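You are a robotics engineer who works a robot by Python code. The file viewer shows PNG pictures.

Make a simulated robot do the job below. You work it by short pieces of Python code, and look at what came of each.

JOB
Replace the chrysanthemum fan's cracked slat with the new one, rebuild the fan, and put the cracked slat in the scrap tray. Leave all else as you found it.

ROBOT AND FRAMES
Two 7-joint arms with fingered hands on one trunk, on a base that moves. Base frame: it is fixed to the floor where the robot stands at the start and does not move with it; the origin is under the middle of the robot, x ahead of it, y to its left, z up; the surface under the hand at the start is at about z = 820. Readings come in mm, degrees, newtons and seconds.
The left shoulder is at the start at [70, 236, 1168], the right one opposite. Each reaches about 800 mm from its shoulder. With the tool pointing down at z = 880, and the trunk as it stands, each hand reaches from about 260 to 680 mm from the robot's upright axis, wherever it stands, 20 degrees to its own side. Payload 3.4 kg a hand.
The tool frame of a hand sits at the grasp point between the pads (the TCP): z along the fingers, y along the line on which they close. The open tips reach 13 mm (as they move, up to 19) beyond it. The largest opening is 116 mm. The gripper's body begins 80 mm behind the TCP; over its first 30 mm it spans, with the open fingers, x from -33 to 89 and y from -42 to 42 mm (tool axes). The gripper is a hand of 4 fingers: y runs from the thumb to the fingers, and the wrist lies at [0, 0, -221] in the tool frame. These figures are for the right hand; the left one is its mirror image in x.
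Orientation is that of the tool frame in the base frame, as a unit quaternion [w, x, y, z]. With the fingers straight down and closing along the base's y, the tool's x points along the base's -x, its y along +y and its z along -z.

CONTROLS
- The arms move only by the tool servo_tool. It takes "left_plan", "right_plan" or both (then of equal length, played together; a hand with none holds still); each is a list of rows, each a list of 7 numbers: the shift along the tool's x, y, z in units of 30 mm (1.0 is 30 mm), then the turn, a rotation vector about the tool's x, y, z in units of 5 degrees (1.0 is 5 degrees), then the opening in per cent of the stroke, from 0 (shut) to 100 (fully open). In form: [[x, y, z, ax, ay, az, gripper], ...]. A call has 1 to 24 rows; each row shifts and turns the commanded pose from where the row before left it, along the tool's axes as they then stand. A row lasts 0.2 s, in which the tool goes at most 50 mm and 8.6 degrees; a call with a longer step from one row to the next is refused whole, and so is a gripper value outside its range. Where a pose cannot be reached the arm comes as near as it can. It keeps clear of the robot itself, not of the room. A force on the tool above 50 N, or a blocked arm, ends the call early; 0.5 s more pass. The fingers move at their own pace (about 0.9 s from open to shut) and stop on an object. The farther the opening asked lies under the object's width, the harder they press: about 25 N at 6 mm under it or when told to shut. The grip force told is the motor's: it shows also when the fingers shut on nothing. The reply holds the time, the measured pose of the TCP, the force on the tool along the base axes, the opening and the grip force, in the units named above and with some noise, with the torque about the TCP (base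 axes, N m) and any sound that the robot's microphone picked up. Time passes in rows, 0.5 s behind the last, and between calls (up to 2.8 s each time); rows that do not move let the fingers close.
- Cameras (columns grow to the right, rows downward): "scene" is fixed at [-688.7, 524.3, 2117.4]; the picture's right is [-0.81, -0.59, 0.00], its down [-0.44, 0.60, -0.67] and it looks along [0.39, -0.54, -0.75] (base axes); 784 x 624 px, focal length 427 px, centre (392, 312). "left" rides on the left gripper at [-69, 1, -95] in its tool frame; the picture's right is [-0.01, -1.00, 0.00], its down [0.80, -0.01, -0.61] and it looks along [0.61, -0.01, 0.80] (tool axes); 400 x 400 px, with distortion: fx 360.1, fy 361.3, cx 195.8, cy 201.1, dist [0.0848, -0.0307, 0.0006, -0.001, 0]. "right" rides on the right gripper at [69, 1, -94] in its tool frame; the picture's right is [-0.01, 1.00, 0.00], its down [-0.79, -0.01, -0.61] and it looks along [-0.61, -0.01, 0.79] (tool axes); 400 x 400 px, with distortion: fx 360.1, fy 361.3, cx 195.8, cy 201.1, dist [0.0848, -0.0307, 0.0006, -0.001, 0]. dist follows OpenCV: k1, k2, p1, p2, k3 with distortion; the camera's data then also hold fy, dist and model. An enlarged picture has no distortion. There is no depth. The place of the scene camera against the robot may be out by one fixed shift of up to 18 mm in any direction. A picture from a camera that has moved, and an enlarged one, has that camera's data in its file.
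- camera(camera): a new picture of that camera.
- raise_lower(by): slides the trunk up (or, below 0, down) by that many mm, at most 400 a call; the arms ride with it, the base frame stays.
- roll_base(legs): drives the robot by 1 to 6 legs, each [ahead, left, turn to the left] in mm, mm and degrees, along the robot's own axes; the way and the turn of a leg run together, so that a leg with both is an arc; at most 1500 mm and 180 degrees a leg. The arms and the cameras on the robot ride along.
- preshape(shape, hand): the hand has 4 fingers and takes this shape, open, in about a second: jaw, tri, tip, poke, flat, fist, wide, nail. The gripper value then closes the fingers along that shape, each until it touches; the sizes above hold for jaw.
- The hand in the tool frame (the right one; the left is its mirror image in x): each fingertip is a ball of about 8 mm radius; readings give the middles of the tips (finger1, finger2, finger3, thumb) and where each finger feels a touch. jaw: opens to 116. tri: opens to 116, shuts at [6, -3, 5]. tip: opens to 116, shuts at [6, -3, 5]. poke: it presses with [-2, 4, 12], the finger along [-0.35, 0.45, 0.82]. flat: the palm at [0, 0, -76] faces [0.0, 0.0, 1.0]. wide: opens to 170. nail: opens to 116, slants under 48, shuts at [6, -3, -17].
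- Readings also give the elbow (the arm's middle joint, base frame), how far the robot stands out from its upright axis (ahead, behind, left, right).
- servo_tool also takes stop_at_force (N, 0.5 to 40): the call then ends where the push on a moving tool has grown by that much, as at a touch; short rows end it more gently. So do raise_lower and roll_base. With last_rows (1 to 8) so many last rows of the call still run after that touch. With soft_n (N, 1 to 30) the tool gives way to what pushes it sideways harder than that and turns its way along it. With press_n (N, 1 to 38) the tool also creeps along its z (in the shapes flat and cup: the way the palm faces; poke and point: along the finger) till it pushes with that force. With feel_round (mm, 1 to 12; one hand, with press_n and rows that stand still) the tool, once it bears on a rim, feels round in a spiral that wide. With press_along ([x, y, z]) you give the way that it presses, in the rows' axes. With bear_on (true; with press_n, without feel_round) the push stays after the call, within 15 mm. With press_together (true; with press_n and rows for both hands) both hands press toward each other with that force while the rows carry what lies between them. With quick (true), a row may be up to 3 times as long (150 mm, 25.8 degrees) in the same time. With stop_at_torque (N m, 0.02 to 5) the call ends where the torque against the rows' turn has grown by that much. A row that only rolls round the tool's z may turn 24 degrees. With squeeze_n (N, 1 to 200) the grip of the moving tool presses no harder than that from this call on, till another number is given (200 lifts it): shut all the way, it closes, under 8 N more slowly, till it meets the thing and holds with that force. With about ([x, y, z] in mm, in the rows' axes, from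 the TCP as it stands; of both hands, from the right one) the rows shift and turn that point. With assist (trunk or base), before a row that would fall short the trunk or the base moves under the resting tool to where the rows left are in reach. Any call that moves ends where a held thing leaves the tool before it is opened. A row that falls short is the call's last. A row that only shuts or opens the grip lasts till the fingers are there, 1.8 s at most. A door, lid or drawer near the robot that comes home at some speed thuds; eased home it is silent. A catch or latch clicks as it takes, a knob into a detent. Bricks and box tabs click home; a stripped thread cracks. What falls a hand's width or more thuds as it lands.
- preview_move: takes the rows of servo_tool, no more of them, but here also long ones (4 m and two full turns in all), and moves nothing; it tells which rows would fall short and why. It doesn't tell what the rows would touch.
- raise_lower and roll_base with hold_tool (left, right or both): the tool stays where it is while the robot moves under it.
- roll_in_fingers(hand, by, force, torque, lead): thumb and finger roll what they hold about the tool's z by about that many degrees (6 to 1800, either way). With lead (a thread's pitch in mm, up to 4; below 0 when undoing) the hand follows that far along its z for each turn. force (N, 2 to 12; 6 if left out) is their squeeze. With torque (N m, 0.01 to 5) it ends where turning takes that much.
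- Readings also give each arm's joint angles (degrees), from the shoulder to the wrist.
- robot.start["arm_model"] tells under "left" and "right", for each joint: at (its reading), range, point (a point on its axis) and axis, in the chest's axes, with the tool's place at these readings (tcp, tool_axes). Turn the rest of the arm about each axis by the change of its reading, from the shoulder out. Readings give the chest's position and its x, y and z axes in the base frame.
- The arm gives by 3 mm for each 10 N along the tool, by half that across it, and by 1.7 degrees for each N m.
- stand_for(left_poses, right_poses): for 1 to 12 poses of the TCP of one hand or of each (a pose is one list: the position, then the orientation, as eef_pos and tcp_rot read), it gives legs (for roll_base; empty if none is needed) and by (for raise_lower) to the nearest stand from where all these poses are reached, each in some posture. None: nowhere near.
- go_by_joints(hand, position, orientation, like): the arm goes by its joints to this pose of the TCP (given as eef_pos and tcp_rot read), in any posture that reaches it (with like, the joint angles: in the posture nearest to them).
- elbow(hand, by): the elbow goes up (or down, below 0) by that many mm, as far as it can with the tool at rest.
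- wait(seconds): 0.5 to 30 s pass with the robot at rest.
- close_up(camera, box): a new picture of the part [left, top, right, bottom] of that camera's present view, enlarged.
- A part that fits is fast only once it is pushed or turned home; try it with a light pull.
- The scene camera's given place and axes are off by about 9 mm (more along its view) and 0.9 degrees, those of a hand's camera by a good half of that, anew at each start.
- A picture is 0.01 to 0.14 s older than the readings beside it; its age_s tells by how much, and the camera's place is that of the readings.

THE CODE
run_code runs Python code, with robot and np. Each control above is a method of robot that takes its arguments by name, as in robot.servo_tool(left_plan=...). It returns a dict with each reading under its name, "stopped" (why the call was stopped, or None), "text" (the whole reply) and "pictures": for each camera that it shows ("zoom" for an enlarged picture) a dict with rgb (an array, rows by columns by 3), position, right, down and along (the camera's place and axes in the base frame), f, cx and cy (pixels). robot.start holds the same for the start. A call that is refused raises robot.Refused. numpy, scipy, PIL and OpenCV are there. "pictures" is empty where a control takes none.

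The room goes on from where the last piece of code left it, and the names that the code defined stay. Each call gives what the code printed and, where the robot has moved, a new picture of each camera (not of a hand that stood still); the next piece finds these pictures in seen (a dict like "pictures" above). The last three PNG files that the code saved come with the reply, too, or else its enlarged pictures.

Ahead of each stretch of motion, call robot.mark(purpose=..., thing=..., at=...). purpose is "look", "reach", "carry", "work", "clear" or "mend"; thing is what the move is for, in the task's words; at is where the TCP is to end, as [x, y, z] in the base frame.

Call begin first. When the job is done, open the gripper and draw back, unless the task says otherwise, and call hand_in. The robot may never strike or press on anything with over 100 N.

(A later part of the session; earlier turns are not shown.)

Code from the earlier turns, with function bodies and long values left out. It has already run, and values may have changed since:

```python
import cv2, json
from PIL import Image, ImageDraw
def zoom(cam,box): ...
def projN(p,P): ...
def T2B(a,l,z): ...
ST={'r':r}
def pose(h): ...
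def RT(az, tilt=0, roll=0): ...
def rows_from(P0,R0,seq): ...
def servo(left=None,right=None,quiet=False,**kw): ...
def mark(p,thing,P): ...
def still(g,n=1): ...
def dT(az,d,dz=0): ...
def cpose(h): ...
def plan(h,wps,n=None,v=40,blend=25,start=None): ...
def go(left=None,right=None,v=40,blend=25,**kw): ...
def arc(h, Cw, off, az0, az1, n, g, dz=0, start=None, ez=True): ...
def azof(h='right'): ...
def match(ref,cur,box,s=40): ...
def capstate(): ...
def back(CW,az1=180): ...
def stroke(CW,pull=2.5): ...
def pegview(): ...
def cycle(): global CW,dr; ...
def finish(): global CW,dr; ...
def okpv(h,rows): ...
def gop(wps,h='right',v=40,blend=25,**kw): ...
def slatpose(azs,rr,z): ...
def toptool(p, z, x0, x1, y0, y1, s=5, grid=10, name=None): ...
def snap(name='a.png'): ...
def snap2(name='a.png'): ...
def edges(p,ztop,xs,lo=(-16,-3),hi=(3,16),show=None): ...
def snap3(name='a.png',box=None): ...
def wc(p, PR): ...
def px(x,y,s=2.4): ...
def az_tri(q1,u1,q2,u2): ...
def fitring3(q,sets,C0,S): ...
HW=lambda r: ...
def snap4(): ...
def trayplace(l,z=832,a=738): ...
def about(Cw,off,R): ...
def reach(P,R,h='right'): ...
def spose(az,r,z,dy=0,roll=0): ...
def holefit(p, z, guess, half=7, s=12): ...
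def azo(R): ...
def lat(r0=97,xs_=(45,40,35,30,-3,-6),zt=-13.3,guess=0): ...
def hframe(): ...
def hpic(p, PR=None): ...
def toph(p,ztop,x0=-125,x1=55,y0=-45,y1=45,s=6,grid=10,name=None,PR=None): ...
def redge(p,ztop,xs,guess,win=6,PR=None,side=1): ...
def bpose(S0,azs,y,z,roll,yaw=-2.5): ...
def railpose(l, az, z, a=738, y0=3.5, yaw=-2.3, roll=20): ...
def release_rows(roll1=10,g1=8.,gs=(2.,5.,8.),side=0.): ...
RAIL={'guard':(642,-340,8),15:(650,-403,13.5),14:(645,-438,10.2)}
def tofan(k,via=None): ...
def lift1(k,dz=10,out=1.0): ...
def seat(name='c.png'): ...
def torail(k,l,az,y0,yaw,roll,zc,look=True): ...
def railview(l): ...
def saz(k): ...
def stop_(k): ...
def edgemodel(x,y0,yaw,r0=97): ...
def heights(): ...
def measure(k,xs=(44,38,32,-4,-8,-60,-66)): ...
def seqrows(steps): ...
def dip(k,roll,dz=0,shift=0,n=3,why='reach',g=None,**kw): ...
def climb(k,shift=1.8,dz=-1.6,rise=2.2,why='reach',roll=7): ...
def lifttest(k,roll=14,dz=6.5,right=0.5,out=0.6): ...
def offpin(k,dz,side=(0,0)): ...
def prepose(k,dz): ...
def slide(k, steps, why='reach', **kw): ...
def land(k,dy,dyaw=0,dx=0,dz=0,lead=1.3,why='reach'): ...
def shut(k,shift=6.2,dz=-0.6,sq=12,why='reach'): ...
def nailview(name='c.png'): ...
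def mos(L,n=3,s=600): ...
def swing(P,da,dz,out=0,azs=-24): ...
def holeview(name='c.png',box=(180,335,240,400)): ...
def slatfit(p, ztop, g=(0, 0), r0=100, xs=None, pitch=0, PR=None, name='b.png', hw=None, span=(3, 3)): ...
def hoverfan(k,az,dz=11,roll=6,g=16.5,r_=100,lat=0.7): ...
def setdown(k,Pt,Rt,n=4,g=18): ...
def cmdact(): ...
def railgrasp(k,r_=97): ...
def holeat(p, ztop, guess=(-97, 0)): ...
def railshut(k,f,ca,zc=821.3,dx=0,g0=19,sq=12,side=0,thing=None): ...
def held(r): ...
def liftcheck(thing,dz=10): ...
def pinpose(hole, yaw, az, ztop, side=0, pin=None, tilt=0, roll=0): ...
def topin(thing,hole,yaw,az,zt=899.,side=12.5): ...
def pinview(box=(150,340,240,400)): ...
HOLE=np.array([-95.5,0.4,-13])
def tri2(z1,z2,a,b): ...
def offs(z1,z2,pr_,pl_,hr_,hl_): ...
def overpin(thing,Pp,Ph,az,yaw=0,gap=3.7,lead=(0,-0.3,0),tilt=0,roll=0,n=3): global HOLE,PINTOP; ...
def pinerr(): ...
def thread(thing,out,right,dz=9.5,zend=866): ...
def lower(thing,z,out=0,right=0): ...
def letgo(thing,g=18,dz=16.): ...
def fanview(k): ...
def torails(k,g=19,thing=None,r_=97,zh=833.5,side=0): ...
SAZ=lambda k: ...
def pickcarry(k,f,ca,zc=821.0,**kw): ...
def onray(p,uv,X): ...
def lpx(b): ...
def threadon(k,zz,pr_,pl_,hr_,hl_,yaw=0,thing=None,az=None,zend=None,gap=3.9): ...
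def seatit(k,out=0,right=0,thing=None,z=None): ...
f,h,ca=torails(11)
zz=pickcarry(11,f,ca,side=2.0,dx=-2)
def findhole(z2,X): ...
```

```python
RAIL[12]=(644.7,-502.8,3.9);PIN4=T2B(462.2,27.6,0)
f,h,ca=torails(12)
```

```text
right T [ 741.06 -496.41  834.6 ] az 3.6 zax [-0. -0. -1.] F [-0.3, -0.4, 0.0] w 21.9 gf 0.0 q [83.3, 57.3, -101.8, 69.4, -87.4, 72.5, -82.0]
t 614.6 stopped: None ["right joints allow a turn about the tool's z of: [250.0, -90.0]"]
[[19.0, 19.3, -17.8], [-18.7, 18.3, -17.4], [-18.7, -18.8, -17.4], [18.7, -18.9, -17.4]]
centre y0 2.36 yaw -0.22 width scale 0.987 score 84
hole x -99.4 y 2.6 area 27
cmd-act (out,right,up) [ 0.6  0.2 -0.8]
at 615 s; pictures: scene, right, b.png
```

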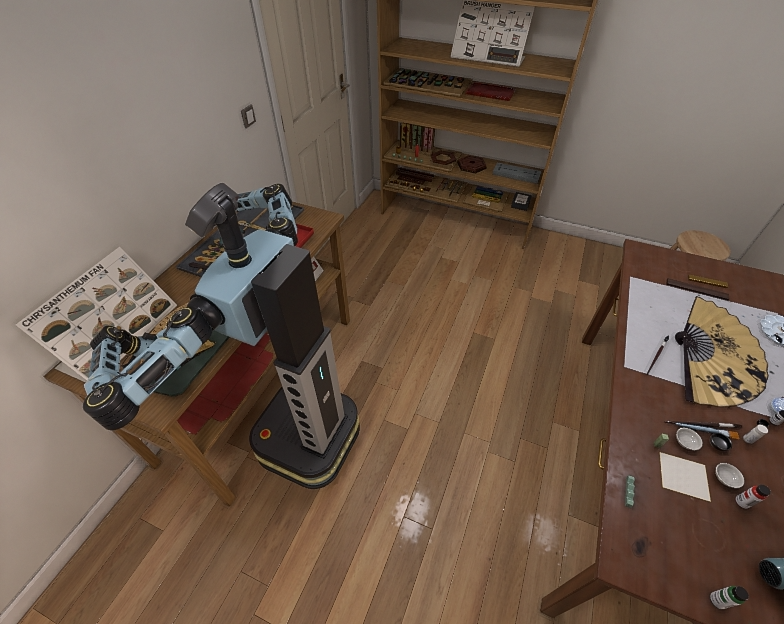

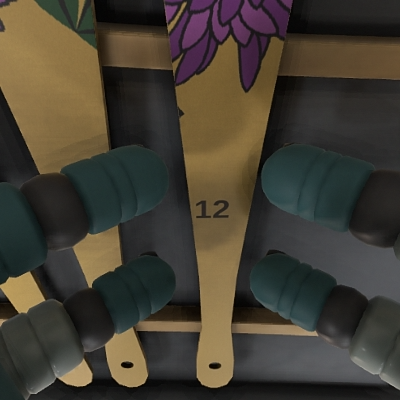

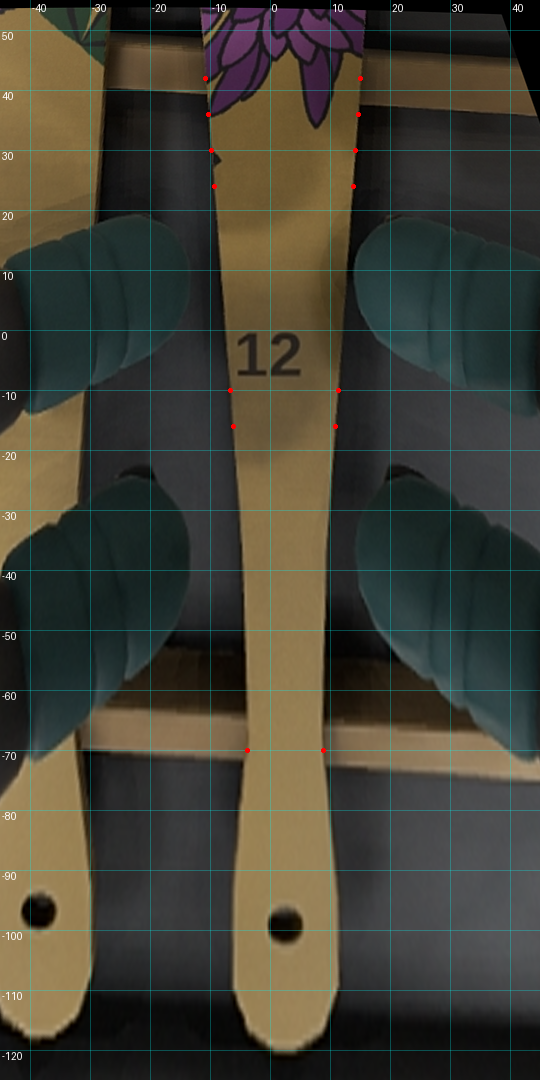

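```python
zz=pickcarry(12,f,ca,side=0.2,dx=-2)
```

```text
right T [ 738.57 -499.75  822.2 ] az 4.1 zax [ 0. -0. -1.] F [-1.3, -0.2, 5.1] w 13.8 gf 11.8 q [82.0, 57.3, -101.8, 68.9, -87.5, 70.8, -83.0]
t 617.2 stopped: None ['right_touch: [[22.4, 12.0, -11.2], [-13.6, 7.6, -10.9], [-14.3, -8.7, -11.1], [20.9, -11.2, -11.2]]', "right joints allow a turn about the tool's z of: [250.0, -80.0]"]
[[19.5, 13.3, -19.0], [-18.5, 11.4, -20.0], [-18.7, -12.1, -18.7], [19.5, -14.3, -18.8]]
tips (y,z): [(13.3, 841.3), (11.3, 842.2), (-12.1, 840.8), (-14.3, 841.0)]
cmd-act (out,right,up) [ 0.5  0.1 -1.1]
right T [ 739.71 -499.7   832.4 ] az 4.0 zax [ 0.  0. -1.] F [0.5, 0.0, 0.3] w 12.5 gf 12.5 q [82.9, 57.7, -101.5, 69.5, -87.6, 72.2, -82.8]
t 618.2 stopped: None ['right_touch: [[22.0, 11.5, -10.1], [-14.0, 8.1, -10.4], [-13.7, -8.3, -11.0], [21.9, -10.6, -10.0]]', "right joints allow a turn about the tool's z of: [250.0, -90.0]"]
[[18.6, 14.2, -18.2], [-18.5, 11.4, -20.0], [-18.7, -12.1, -18.7], [18.8, -14.3, -18.6]] (array([ 0.08, -2.12]), 0.9839320778846741)
hole x -99.2 y -0.6 area 30
right T [534.52 -38.74 883.9 ] az -33.8 zax [ 0. -0. -1.] F [0.3, 0.5, -0.2] w 11.9 gf 12.3 q [89.4, 11.5, -101.2, 111.3, -95.0, 79.8, 43.6]
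t 623.2 stopped: None ['right_touch: [[23.4, 10.6, -9.4], [-14.2, 8.8, -10.9], [-14.2, -7.5, -11.5], [23.5, -11.3, -9.1]]', "right joints allow a turn about the tool's z of: [130.0, -210.0]"]
[[18.9, 14.7, -16.8], [-18.5, 11.4, -20.0], [-19.4, -11.9, -20.2], [18.8, -14.3, -18.6]]
cmd-act (out,right,up) [ 1.2 -0.3 -0. ]
at 623 s; pictures: scene, right, a.png, c.png
```

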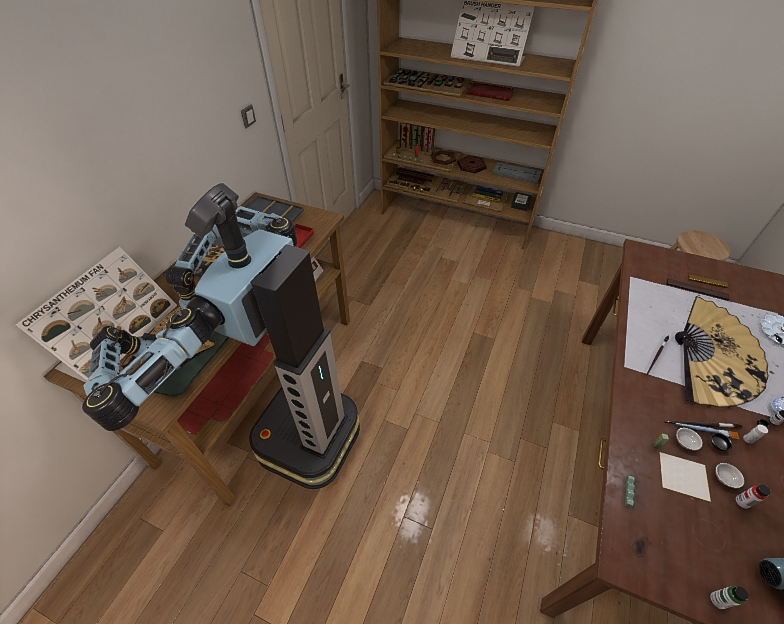

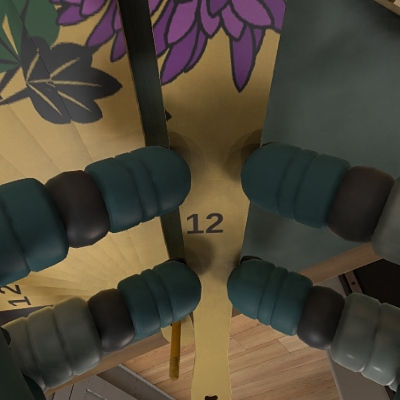

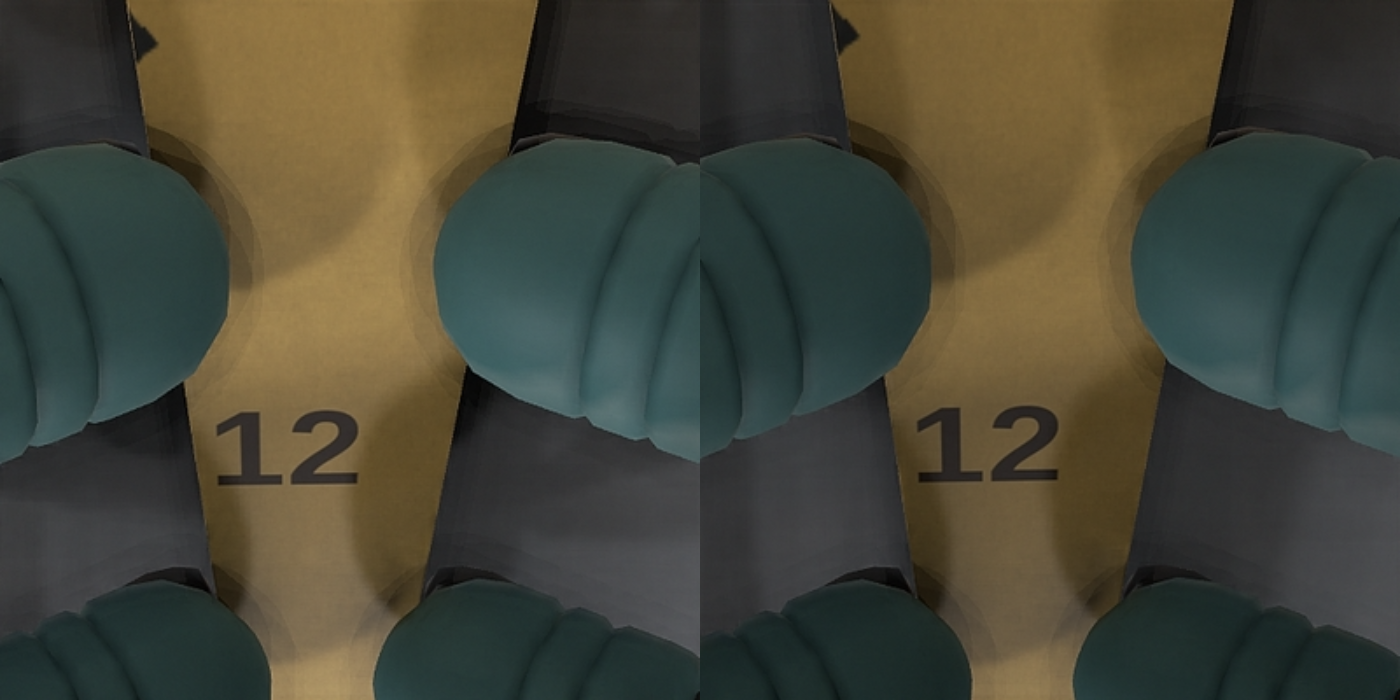

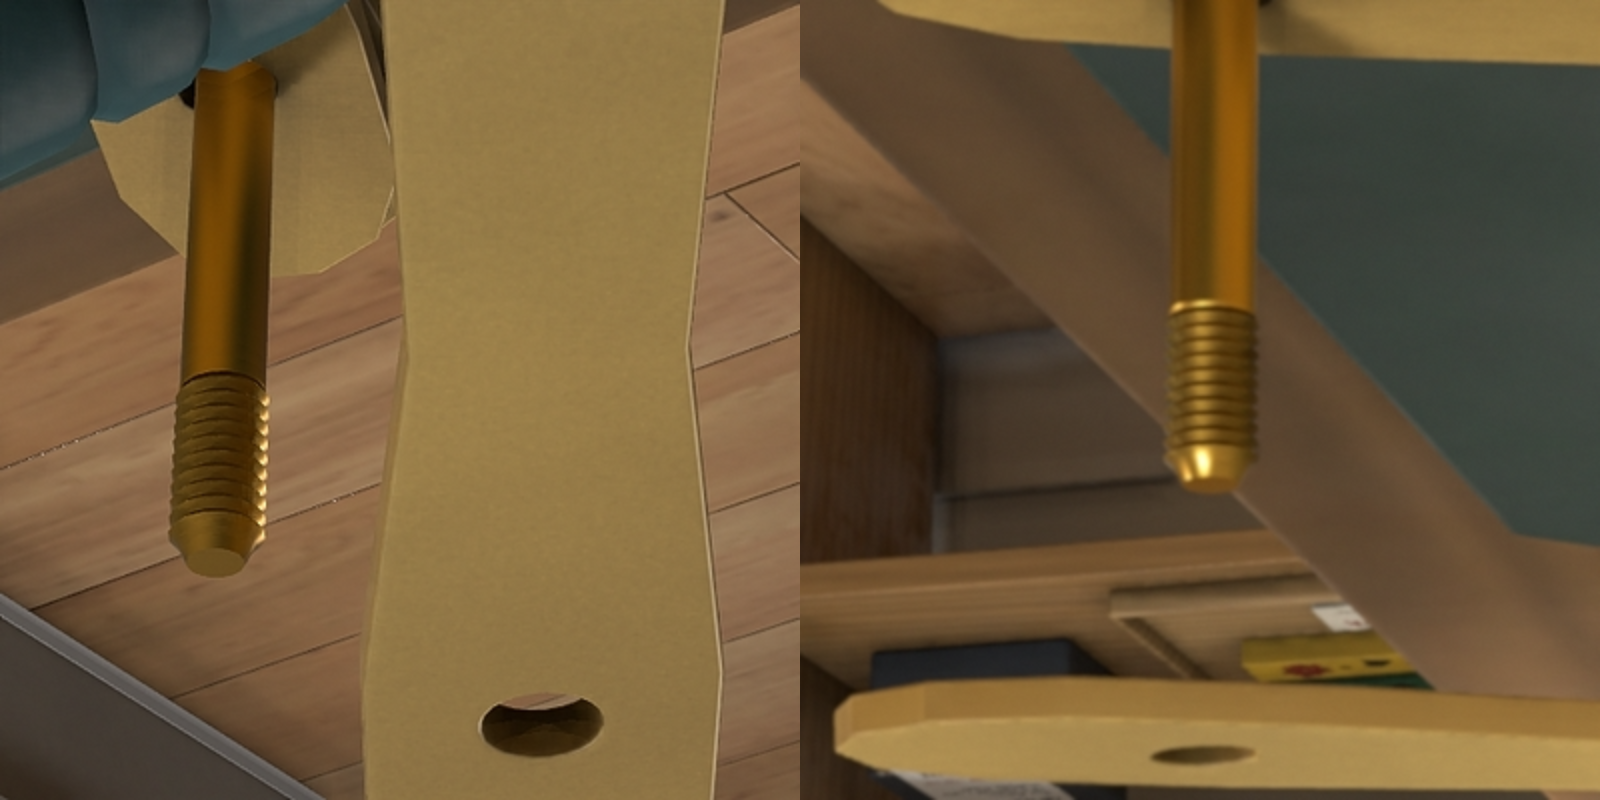

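```python
Pp,Ph=offs(*zz,(214,562),(1210,483),(541,726),(1203,755))
zA=zoom('right',[140,110,300,290])['rgb'];h0=zoom('right',[180,350,240,400])['rgb']
r=robot.wait(seconds=1.0);ST['r']=r;print(r['right_fingertips'],r['right_touch'] if 'right_touch' in r else '')
zB=zoom('right',[140,110,300,290])['rgb'];h1=zoom('right',[180,350,240,400])['rgb']
print(match(zA,zB,(125,200,245,310),30),match(h0,h1,(130,290,290,380),18))
Image.fromarray(cv2.resize(zB,(900,900))).save('a.png')
zl_=zoom('left',[215,150,355,250]);Image.fromarray(cv2.resize(zl_['rgb'][::-1,::-1],(900,900))).save('b.png')
```

```text
pin [463.01  28.71 892.19] [0.04, 0.04] hole [457.76  12.81 902.39] [0.17, 0.17] tool [-92.4  -0.1 -18.7] pin-hole out -4.5 right -16.1 up -10.2
[[18.9, 14.7, -16.8], [-18.5, 11.4, -20.0], [-19.4, -11.9, -20.2], [18.8, -14.3, -18.6]] [[22.4, 11.1, -8.5], [-13.8, 8.0, -11.5], [-14.5, -8.3, -11.1], [23.6, -11.4, -9.1]]
(array([0.01, 0.  ]), 0.9991512894630432) (array([0.11, 0.09]), 0.9981870055198669)
at 624 s; pictures: scene, a.png, b.png
```

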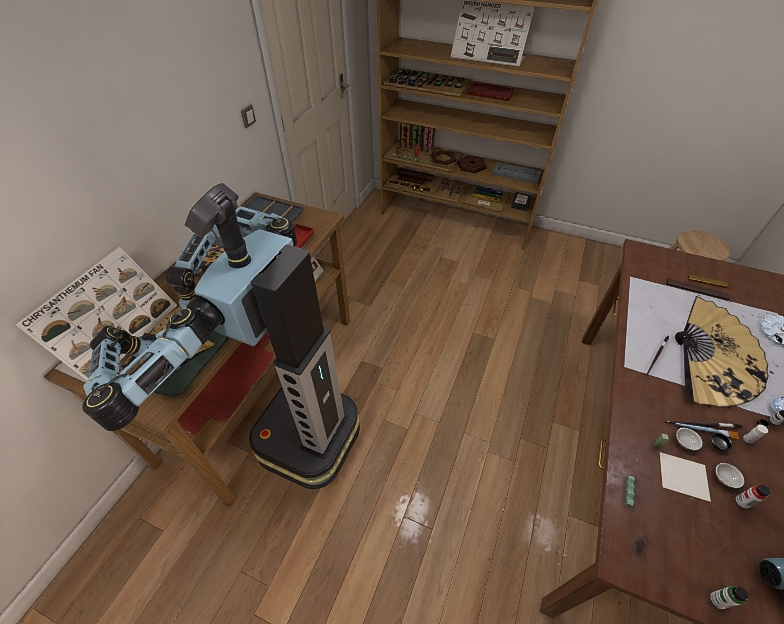

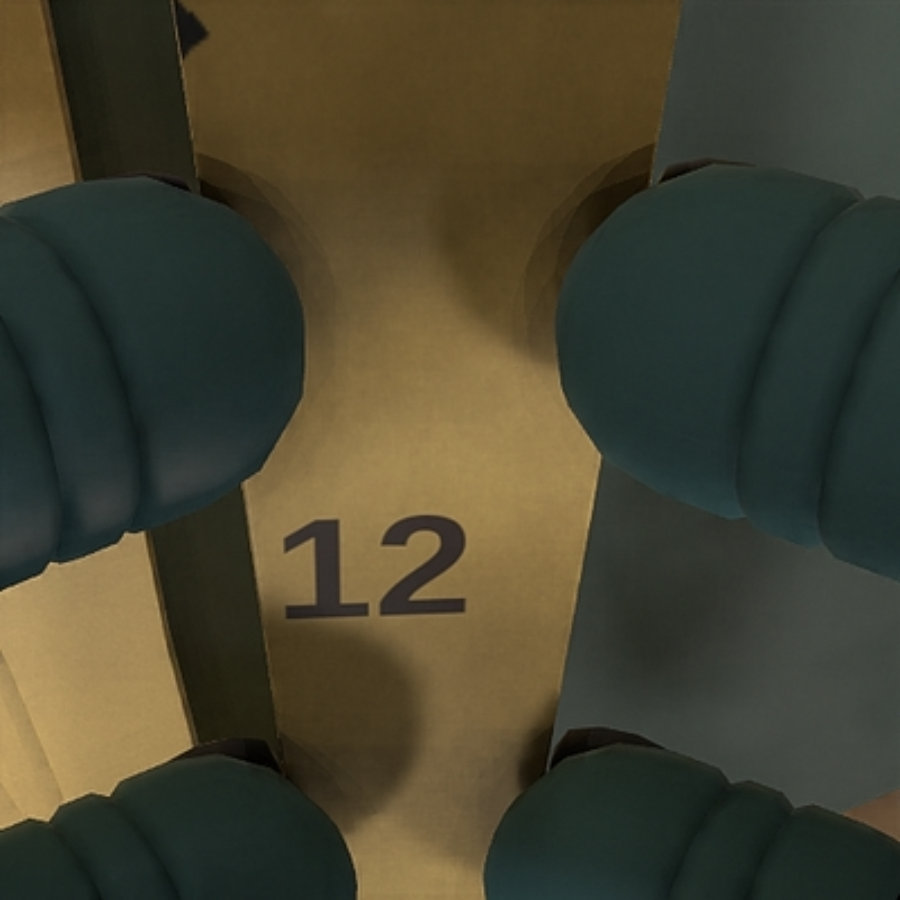

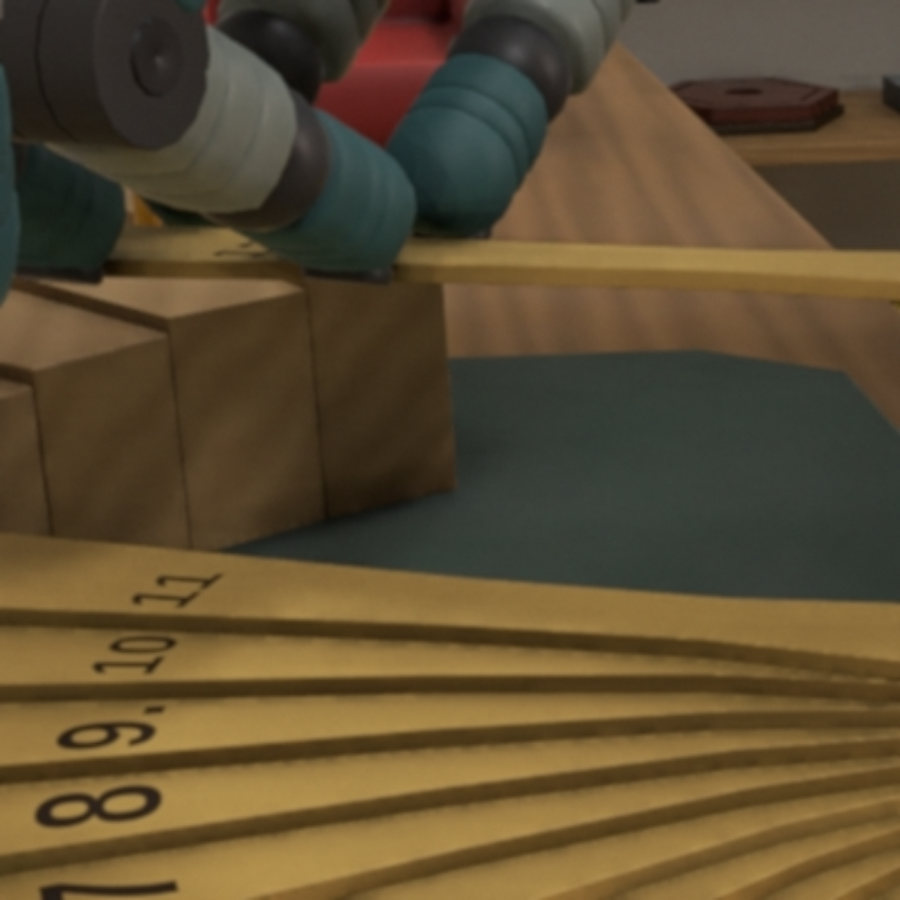

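```python
def threadon(k,zz,pr_,pl_,hr_,hl_,yaw=0,thing=None,az=None,zend=None,gap=3.9,tilt=0,roll=0):
    th=thing or 'slat %s'%k;az=SAZ(k) if az is None else az
    Pp,Ph=offs(*zz,pr_,pl_,hr_,hl_);dref=onray(zz[1],lpx(hl_),Ph)-Ph
    e=overpin(th,Pp,Ph,az,yaw=yaw,gap=gap,lead=(0,0,0),tilt=tilt,roll=roll)
    z2=zoom('left',[170,172,230,232]);P,R=pose('right');X0=P+R@HOLE+dref
    uv,s=findhole(z2,X0);X=onray(z2,uv,X0);d=onray(zz[1],lpx(pl_),Pp)-X;a=azo(R)
    e2=np.array([d@dT(a,1),d@dT(a-90,1),d[2]]);print('hole px',uv,round(s),'refined',e2.round(2))
    I=Image.fromarray(cv2.resize(z2['rgb'],(800,800)));ImageDraw.Draw(I).ellipse([uv[0]*2-2,uv[1]*2-2,uv[0]*2+4,uv[1]*2+4],fill=(255,0,0));I.save('a.png')
    if s<60 or np.hypot(*e2[:2])>2.5: print('check first');return None
    return thread(th,e2[0],e2[1],dz=-e2[2]+5,zend=zend or 850+2.35*(k-9))
r=threadon(12,zz,(214,562),(1210,483),(541,726),(1203,755),tilt=3.5,gap=4.3)
```

```text
pin [462.69  27.36 891.62] [0.2, 0.2] hole [457.41  11.39 901.87] [0.0, 0.0] tool [-93.3   0.  -18.5] pin-hole out -4.5 right -16.2 up -10.3
right T [539.78 -25.77 883.9 ] az -33.8 zax [ 0.06 -0.02 -1.  ] F [0.2, -0.5, -0.3] w 11.9 gf 11.7 q [90.0, 6.9, -101.7, 108.0, -96.1, 81.3, 45.3]
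t 625.3 stopped: None ['right_touch: [[22.8, 10.6, -8.3], [-14.1, 9.7, -10.6], [-13.9, -8.2, -12.1], [22.9, -10.2, -8.6]]', "right joints allow a turn about the tool's z of: [130.0, -210.0]"]
pin-hole by readings (out,right,up) [ 0.6 -1.2 -5.1]
cmd-act (out,right,up) [ 0.6 -1.2 -0.3]
hole px (np.int64(204), np.int64(291)) 227 refined [-0.26 -0.94 -5.01]
right T [541.16 -23.72 874.3 ] az -33.8 zax [ 0.05 -0.02 -1.  ] F [-0.5, 0.1, 0.3] w 11.6 gf 11.7 q [89.1, 6.4, -102.7, 107.3, -97.3, 80.4, 45.2]
t 626.5 stopped: None ['right_touch: [[23.5, 10.8, -8.6], [-14.1, 8.0, -12.0], [-13.8, -8.8, -10.8], [22.6, -12.4, -9.1]]', "right joints allow a turn about the tool's z of: [130.0, -210.0]"]
[[19.6, 12.5, -17.0], [-19.6, 11.6, -20.2], [-19.4, -11.9, -20.2], [18.5, -13.6, -16.8]]
cmd-act (out,right,up) [ 0.3  0.1 -0.8]
at 627 s; pictures: scene, right, a.png, c.png
```

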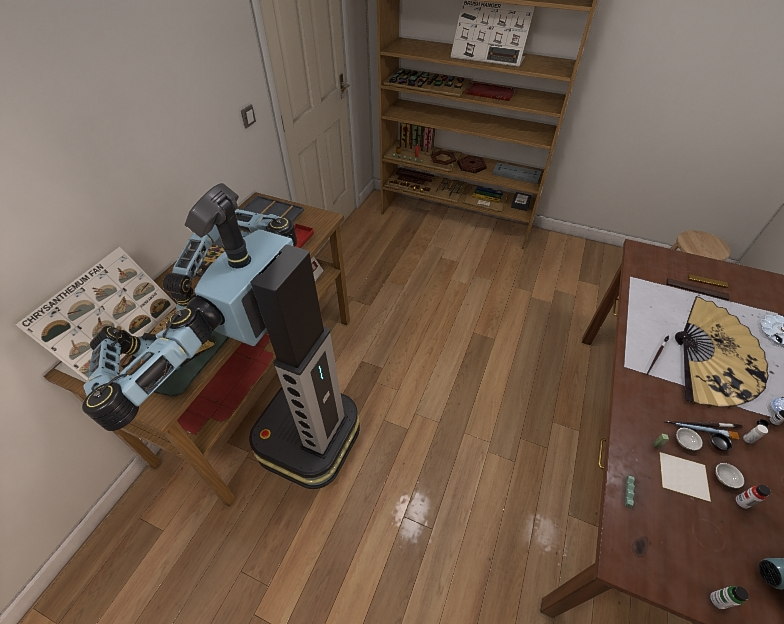

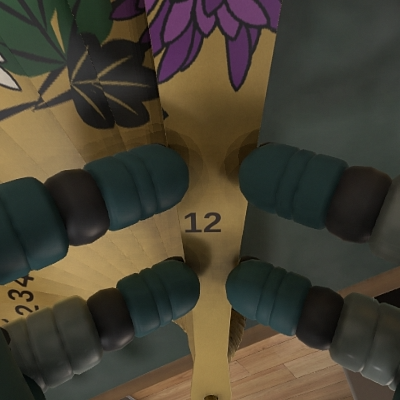

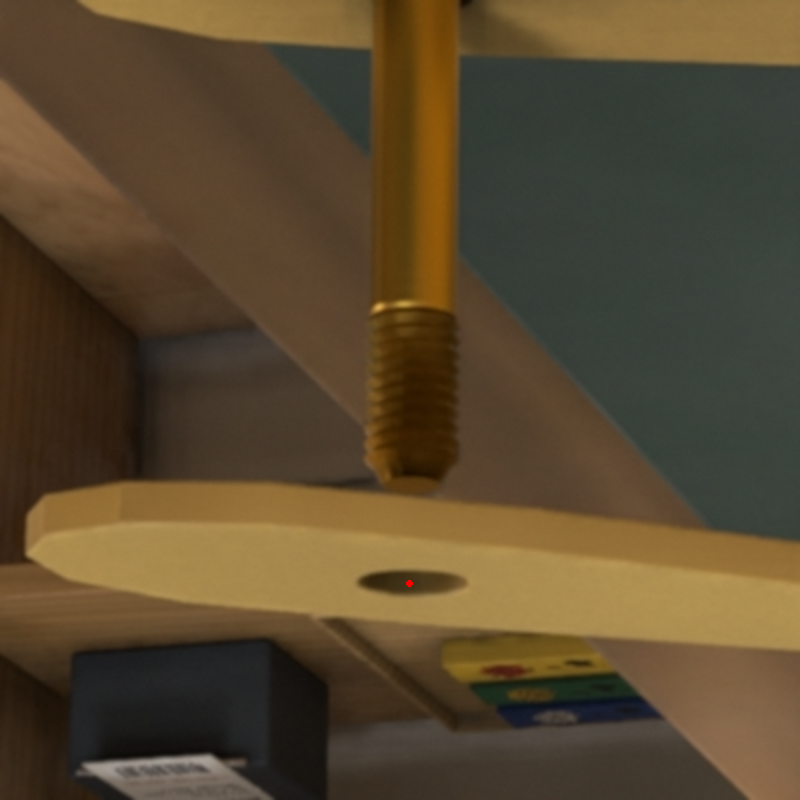

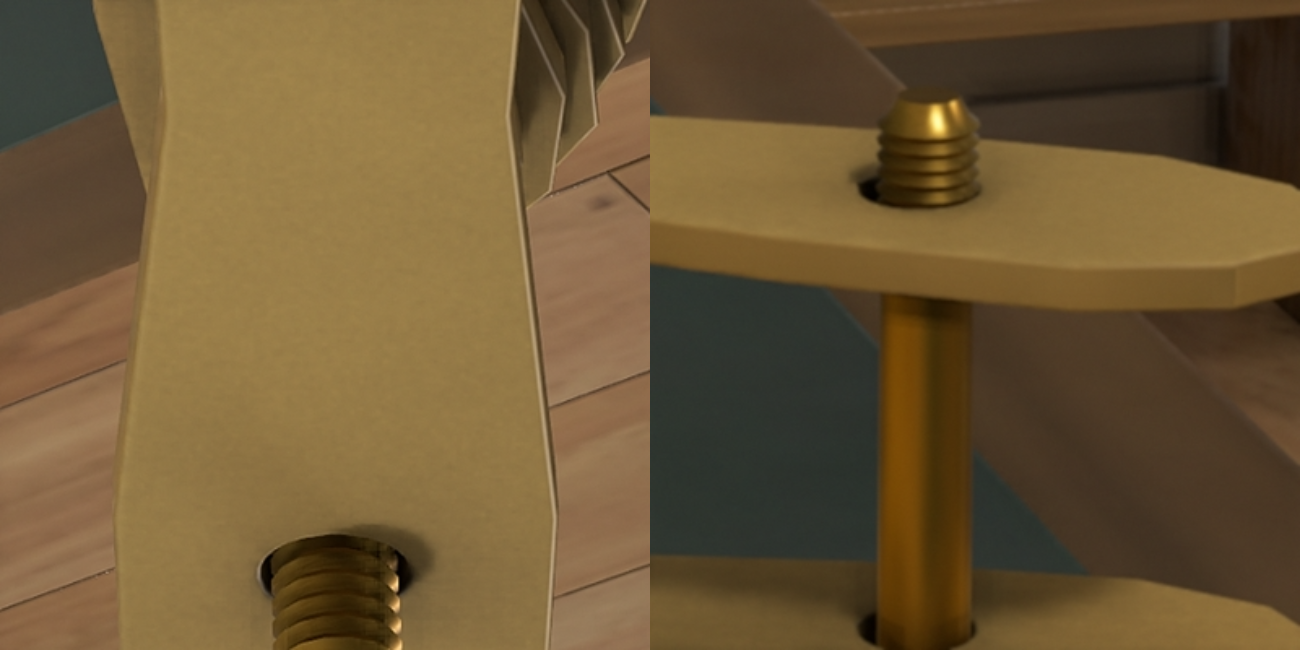

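```python
ok=seatit(12,out=-0.6,right=0.0,z=856.8)
```

```text
right T [540.43 -22.84 856.9 ] az -33.8 zax [ 0.05 -0.02 -1.  ] F [0.4, -0.4, 0.1] w 11.5 gf 12.0 q [87.4, 5.8, -104.6, 106.1, -99.2, 78.8, 45.3]
t 627.8 stopped: None ['right_touch: [[22.5, 10.2, -9.1], [-12.9, 8.5, -12.1], [-13.5, -9.4, -11.3], [22.9, -11.3, -9.1]]', "right joints allow a turn about the tool's z of: [130.0, -210.0]"]
[[19.6, 12.5, -17.0], [-19.6, 11.6, -20.2], [-19.4, -11.9, -20.2], [18.5, -13.6, -16.8]]
cmd-act (out,right,up) [0.9 0.4 0.1]
shift in the fingers (array([-0.66, -0.19]), 0.9826433062553406)
right T [540.2  -24.33 873.3 ] az -33.8 zax [ 0.05 -0.02 -1.  ] F [-0.2, -0.6, 0.2] w 21.8 gf 0.1 q [88.9, 6.4, -102.8, 107.4, -97.5, 80.3, 45.5]
t 630.0 stopped: None ["right joints allow a turn about the tool's z of: [130.0, -210.0]"]
at 630 s; pictures: scene, right, c.png, b.png, a.png
```

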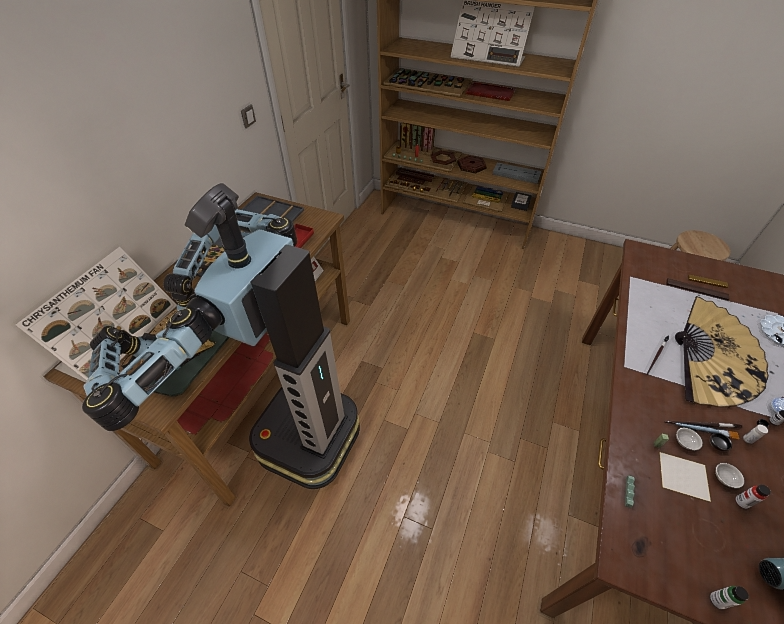

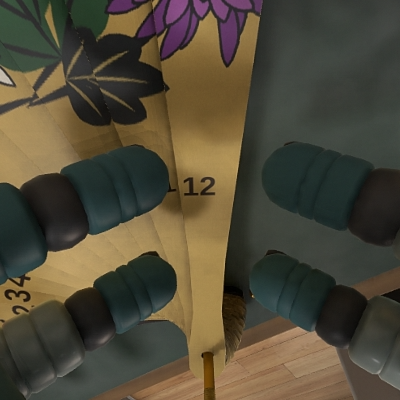

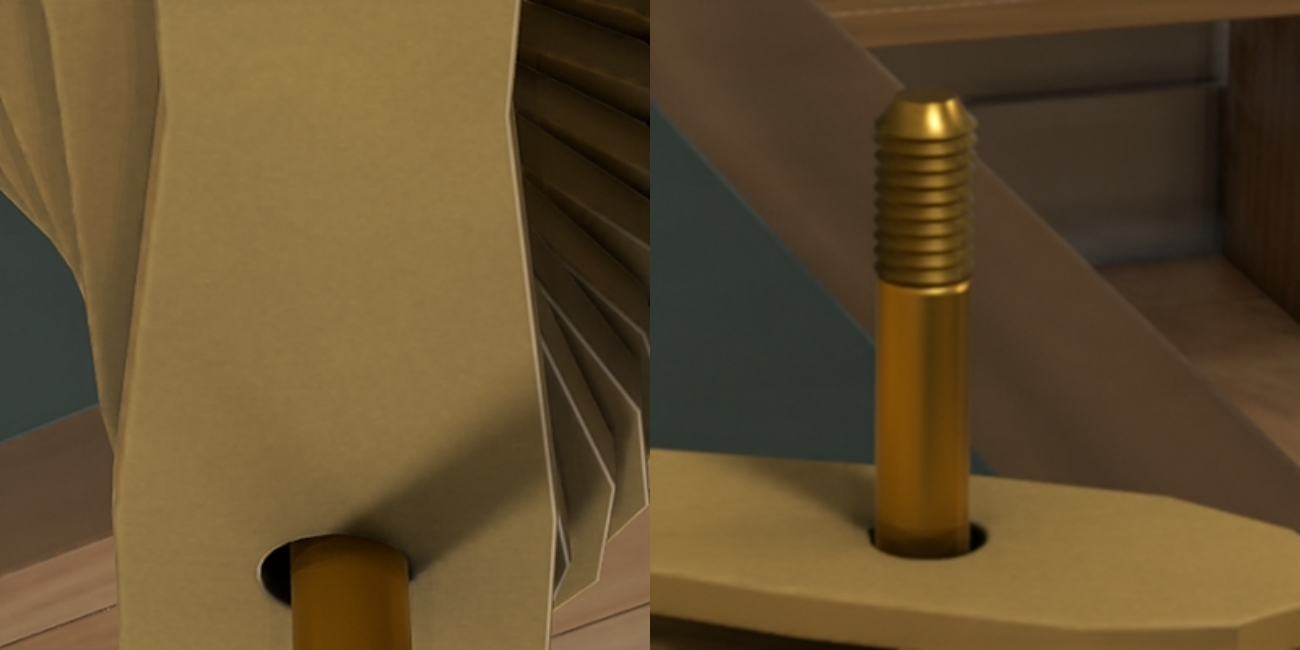

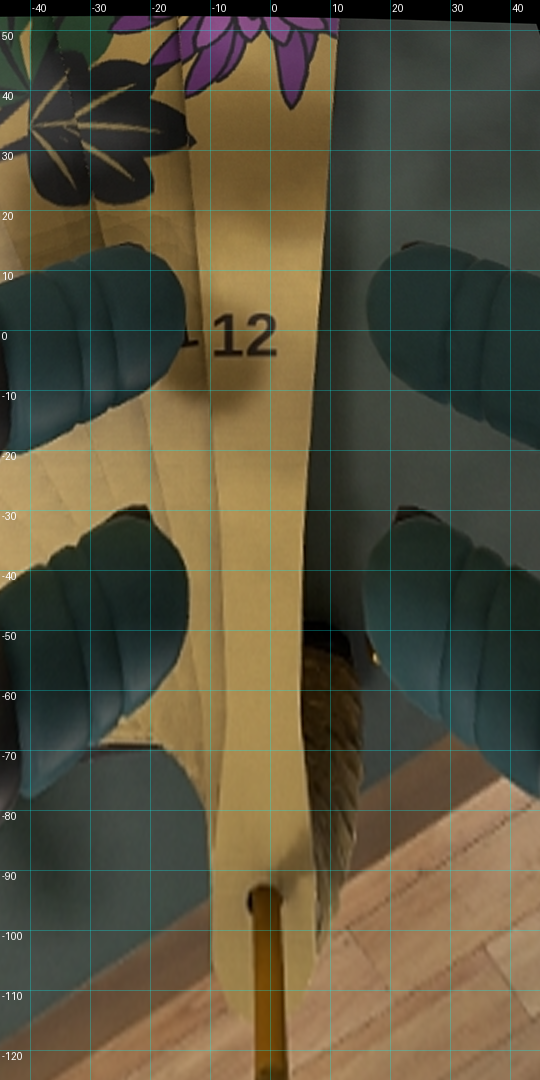

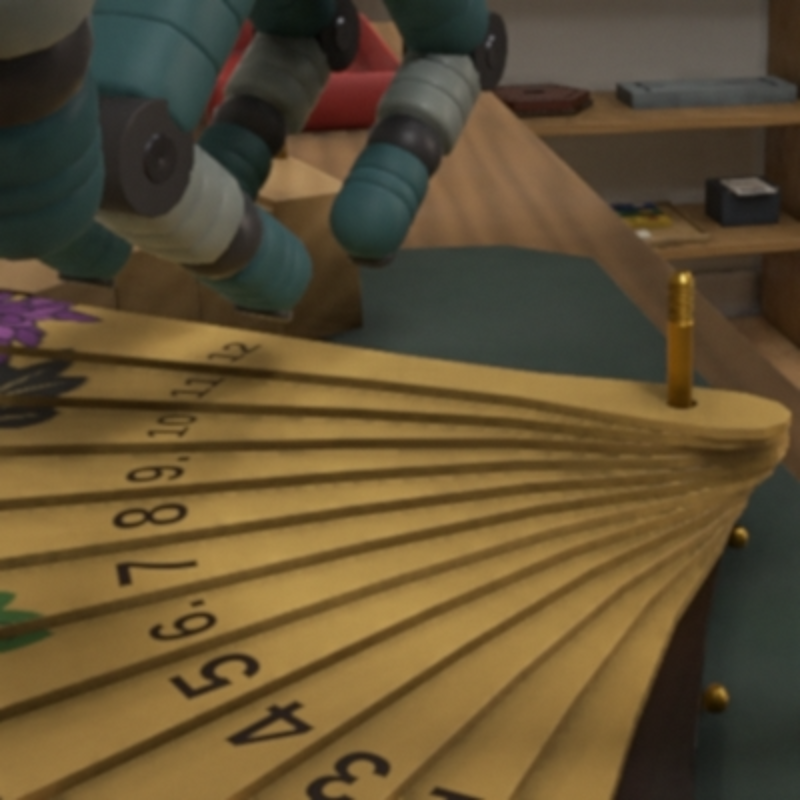

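```python
RAIL[13]=(643.5,-464,4.0);PIN4=T2B(462.4,27.8,0)
f,h,ca=torails(13)
```

```text
right T [ 743.37 -456.25  832.3 ] az 4.3 zax [ 0.  0. -1.] F [-0.6, 0.1, -0.2] w 21.8 gf 0.0 q [84.8, 55.4, -104.0, 74.3, -88.0, 71.2, -75.8]
t 634.2 stopped: None ["right joints allow a turn about the tool's z of: [250.0, -90.0]"]
[[19.0, 19.0, -16.6], [-19.4, 18.2, -17.2], [-18.4, -18.9, -17.0], [19.0, -19.5, -18.0]]
centre y0 0.69 yaw -0.22 width scale 0.972 score 87
hole x -100.7 y 1.2 area 27
cmd-act (out,right,up) [-1.5  0.3  0.8]
at 634 s; pictures: scene, right, b.png
```

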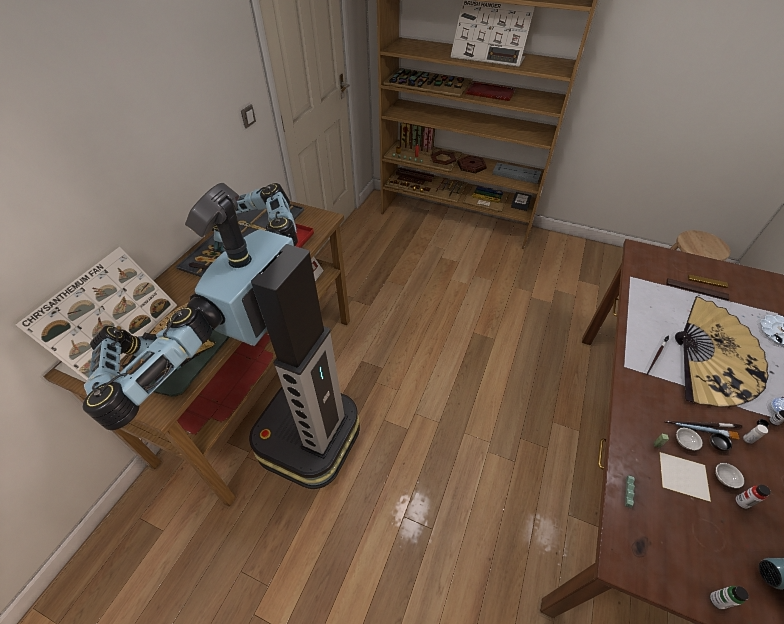

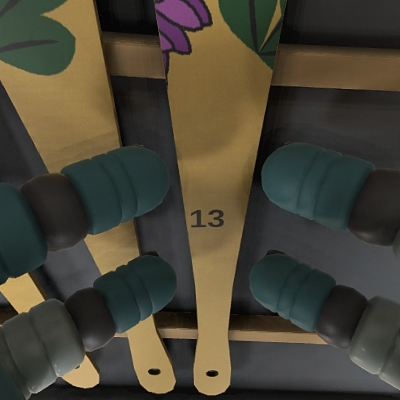

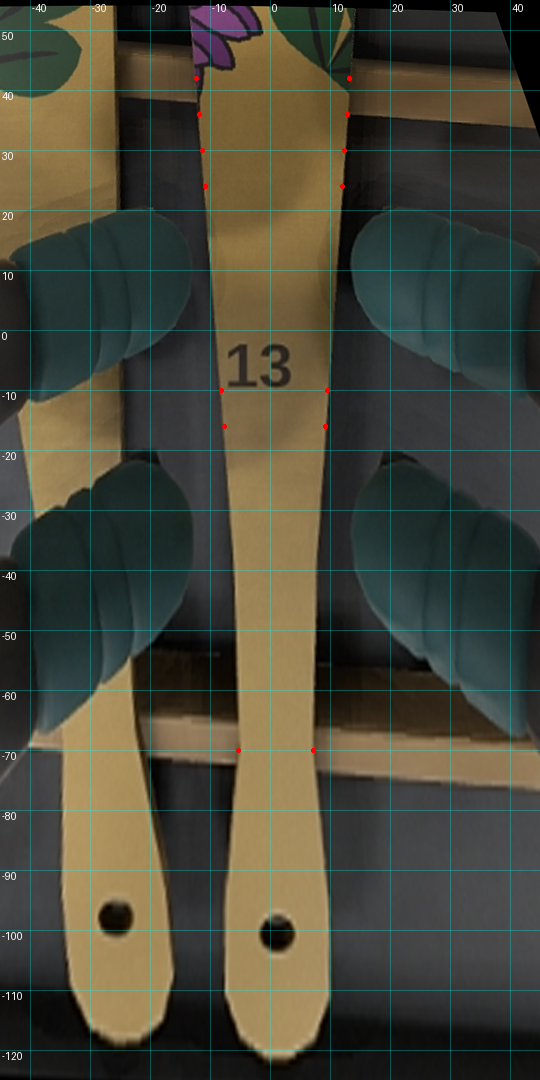

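```python
def railshut(k,f,ca,zc=821.3,dx=0,g0=19,sq=12,side=0,thing=None,drift=0):
    P,R=pose('right');az=azo(R);Rt=RT(az-f[1]);thing=thing or 'slat %s'%k
    P0=P*np.array([1,1,0])+dT(az-90,f[0]+0.3*ca[1]+side,zc)+dT(az,dx);Pt=P0+dT(az-90,drift);mark('reach',thing,Pt)
    if drift: seq=[(P0+np.array([0,0,7.]),Rt,g0),(P0+dT(az-90,.2*drift,3.6),Rt,g0),(P0+dT(az-90,.8*drift,2.0),Rt,g0),(Pt,Rt,g0)]
    else: seq=[(Pt+np.array([0,0,7.]),Rt,g0),(Pt+np.array([0,0,2.5]),Rt,g0),(Pt,Rt,g0)]
    seq+=[(Pt,Rt,15),(Pt,Rt,10),(Pt,Rt,0)]
    r=servo(right=rows_from(*cpose('right'),seq)+still(0,2),squeeze_n=sq);print(r['right_fingertips']);heights()
    z1=zoom('right',[140,110,300,290]);Image.fromarray(cv2.resize(z1['rgb'],(800,800))).save('c.png');cmdact();return r
zz=pickcarry(13,f,ca,side=0.3,dx=-3,drift=4.2)
```

```text
right T [ 741.35 -461.64  823.1 ] az 4.3 zax [ 0. -0. -1.] F [-0.1, 0.0, 5.3] w 13.9 gf 9.1 q [83.6, 54.9, -104.1, 72.7, -87.9, 70.5, -76.9]
t 637.3 stopped: None ['right_touch: [[20.7, 10.4, -10.5], [-14.5, 9.2, -10.8], [-14.0, -9.7, -11.6], [20.9, -12.6, -11.0]]', "right joints allow a turn about the tool's z of: [250.0, -90.0]"]
[[19.3, 14.4, -18.5], [-19.1, 12.4, -19.6], [-19.4, -11.1, -19.3], [19.3, -14.5, -17.3]]
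tips (y,z): [(14.4, 841.6), (12.4, 842.7), (-11.1, 842.4), (-14.5, 840.4)]
cmd-act (out,right,up) [-0.6 -0.8 -2.3]
right T [ 740.08 -462.28  832.7 ] az 4.3 zax [-0. -0. -1.] F [-0.5, 0.2, -0.9] w 13.7 gf 11.5 q [84.7, 55.7, -103.8, 73.9, -88.0, 71.9, -76.5]
t 638.4 stopped: None ['right_touch: [[22.6, 12.3, -9.7], [-13.5, 9.2, -11.0], [-14.4, -9.0, -10.7], [21.7, -11.9, -9.7]]', "right joints allow a turn about the tool's z of: [250.0, -90.0]"]
[[19.3, 14.4, -18.5], [-19.1, 12.4, -19.6], [-19.4, -11.1, -19.3], [19.3, -14.5, -17.3]] (array([-0.61, -1.02]), 0.981442391872406)
hole x -98.5 y -0.1 area 28
right T [527.6  -48.15 886.6 ] az -42.1 zax [-0.    0.01 -1.  ] F [0.6, 0.9, -0.2] w 12.6 gf 11.4 q [90.1, 13.8, -102.0, 114.7, -95.1, 78.6, 53.1]
t 642.6 stopped: None ['right_touch: [[22.8, 10.6, -10.7], [-13.7, 7.8, -10.8], [-13.9, -8.5, -10.0], [23.8, -12.4, -9.3]]', "right joints allow a turn about the tool's z of: [120.0, -220.0]"]
[[19.3, 14.4, -18.5], [-19.1, 12.4, -19.6], [-19.4, -11.1, -19.3], [19.2, -14.1, -18.0]]
cmd-act (out,right,up) [-0.8  1.2 -0.9]
at 643 s; pictures: scene, right, a.png, c.png
```

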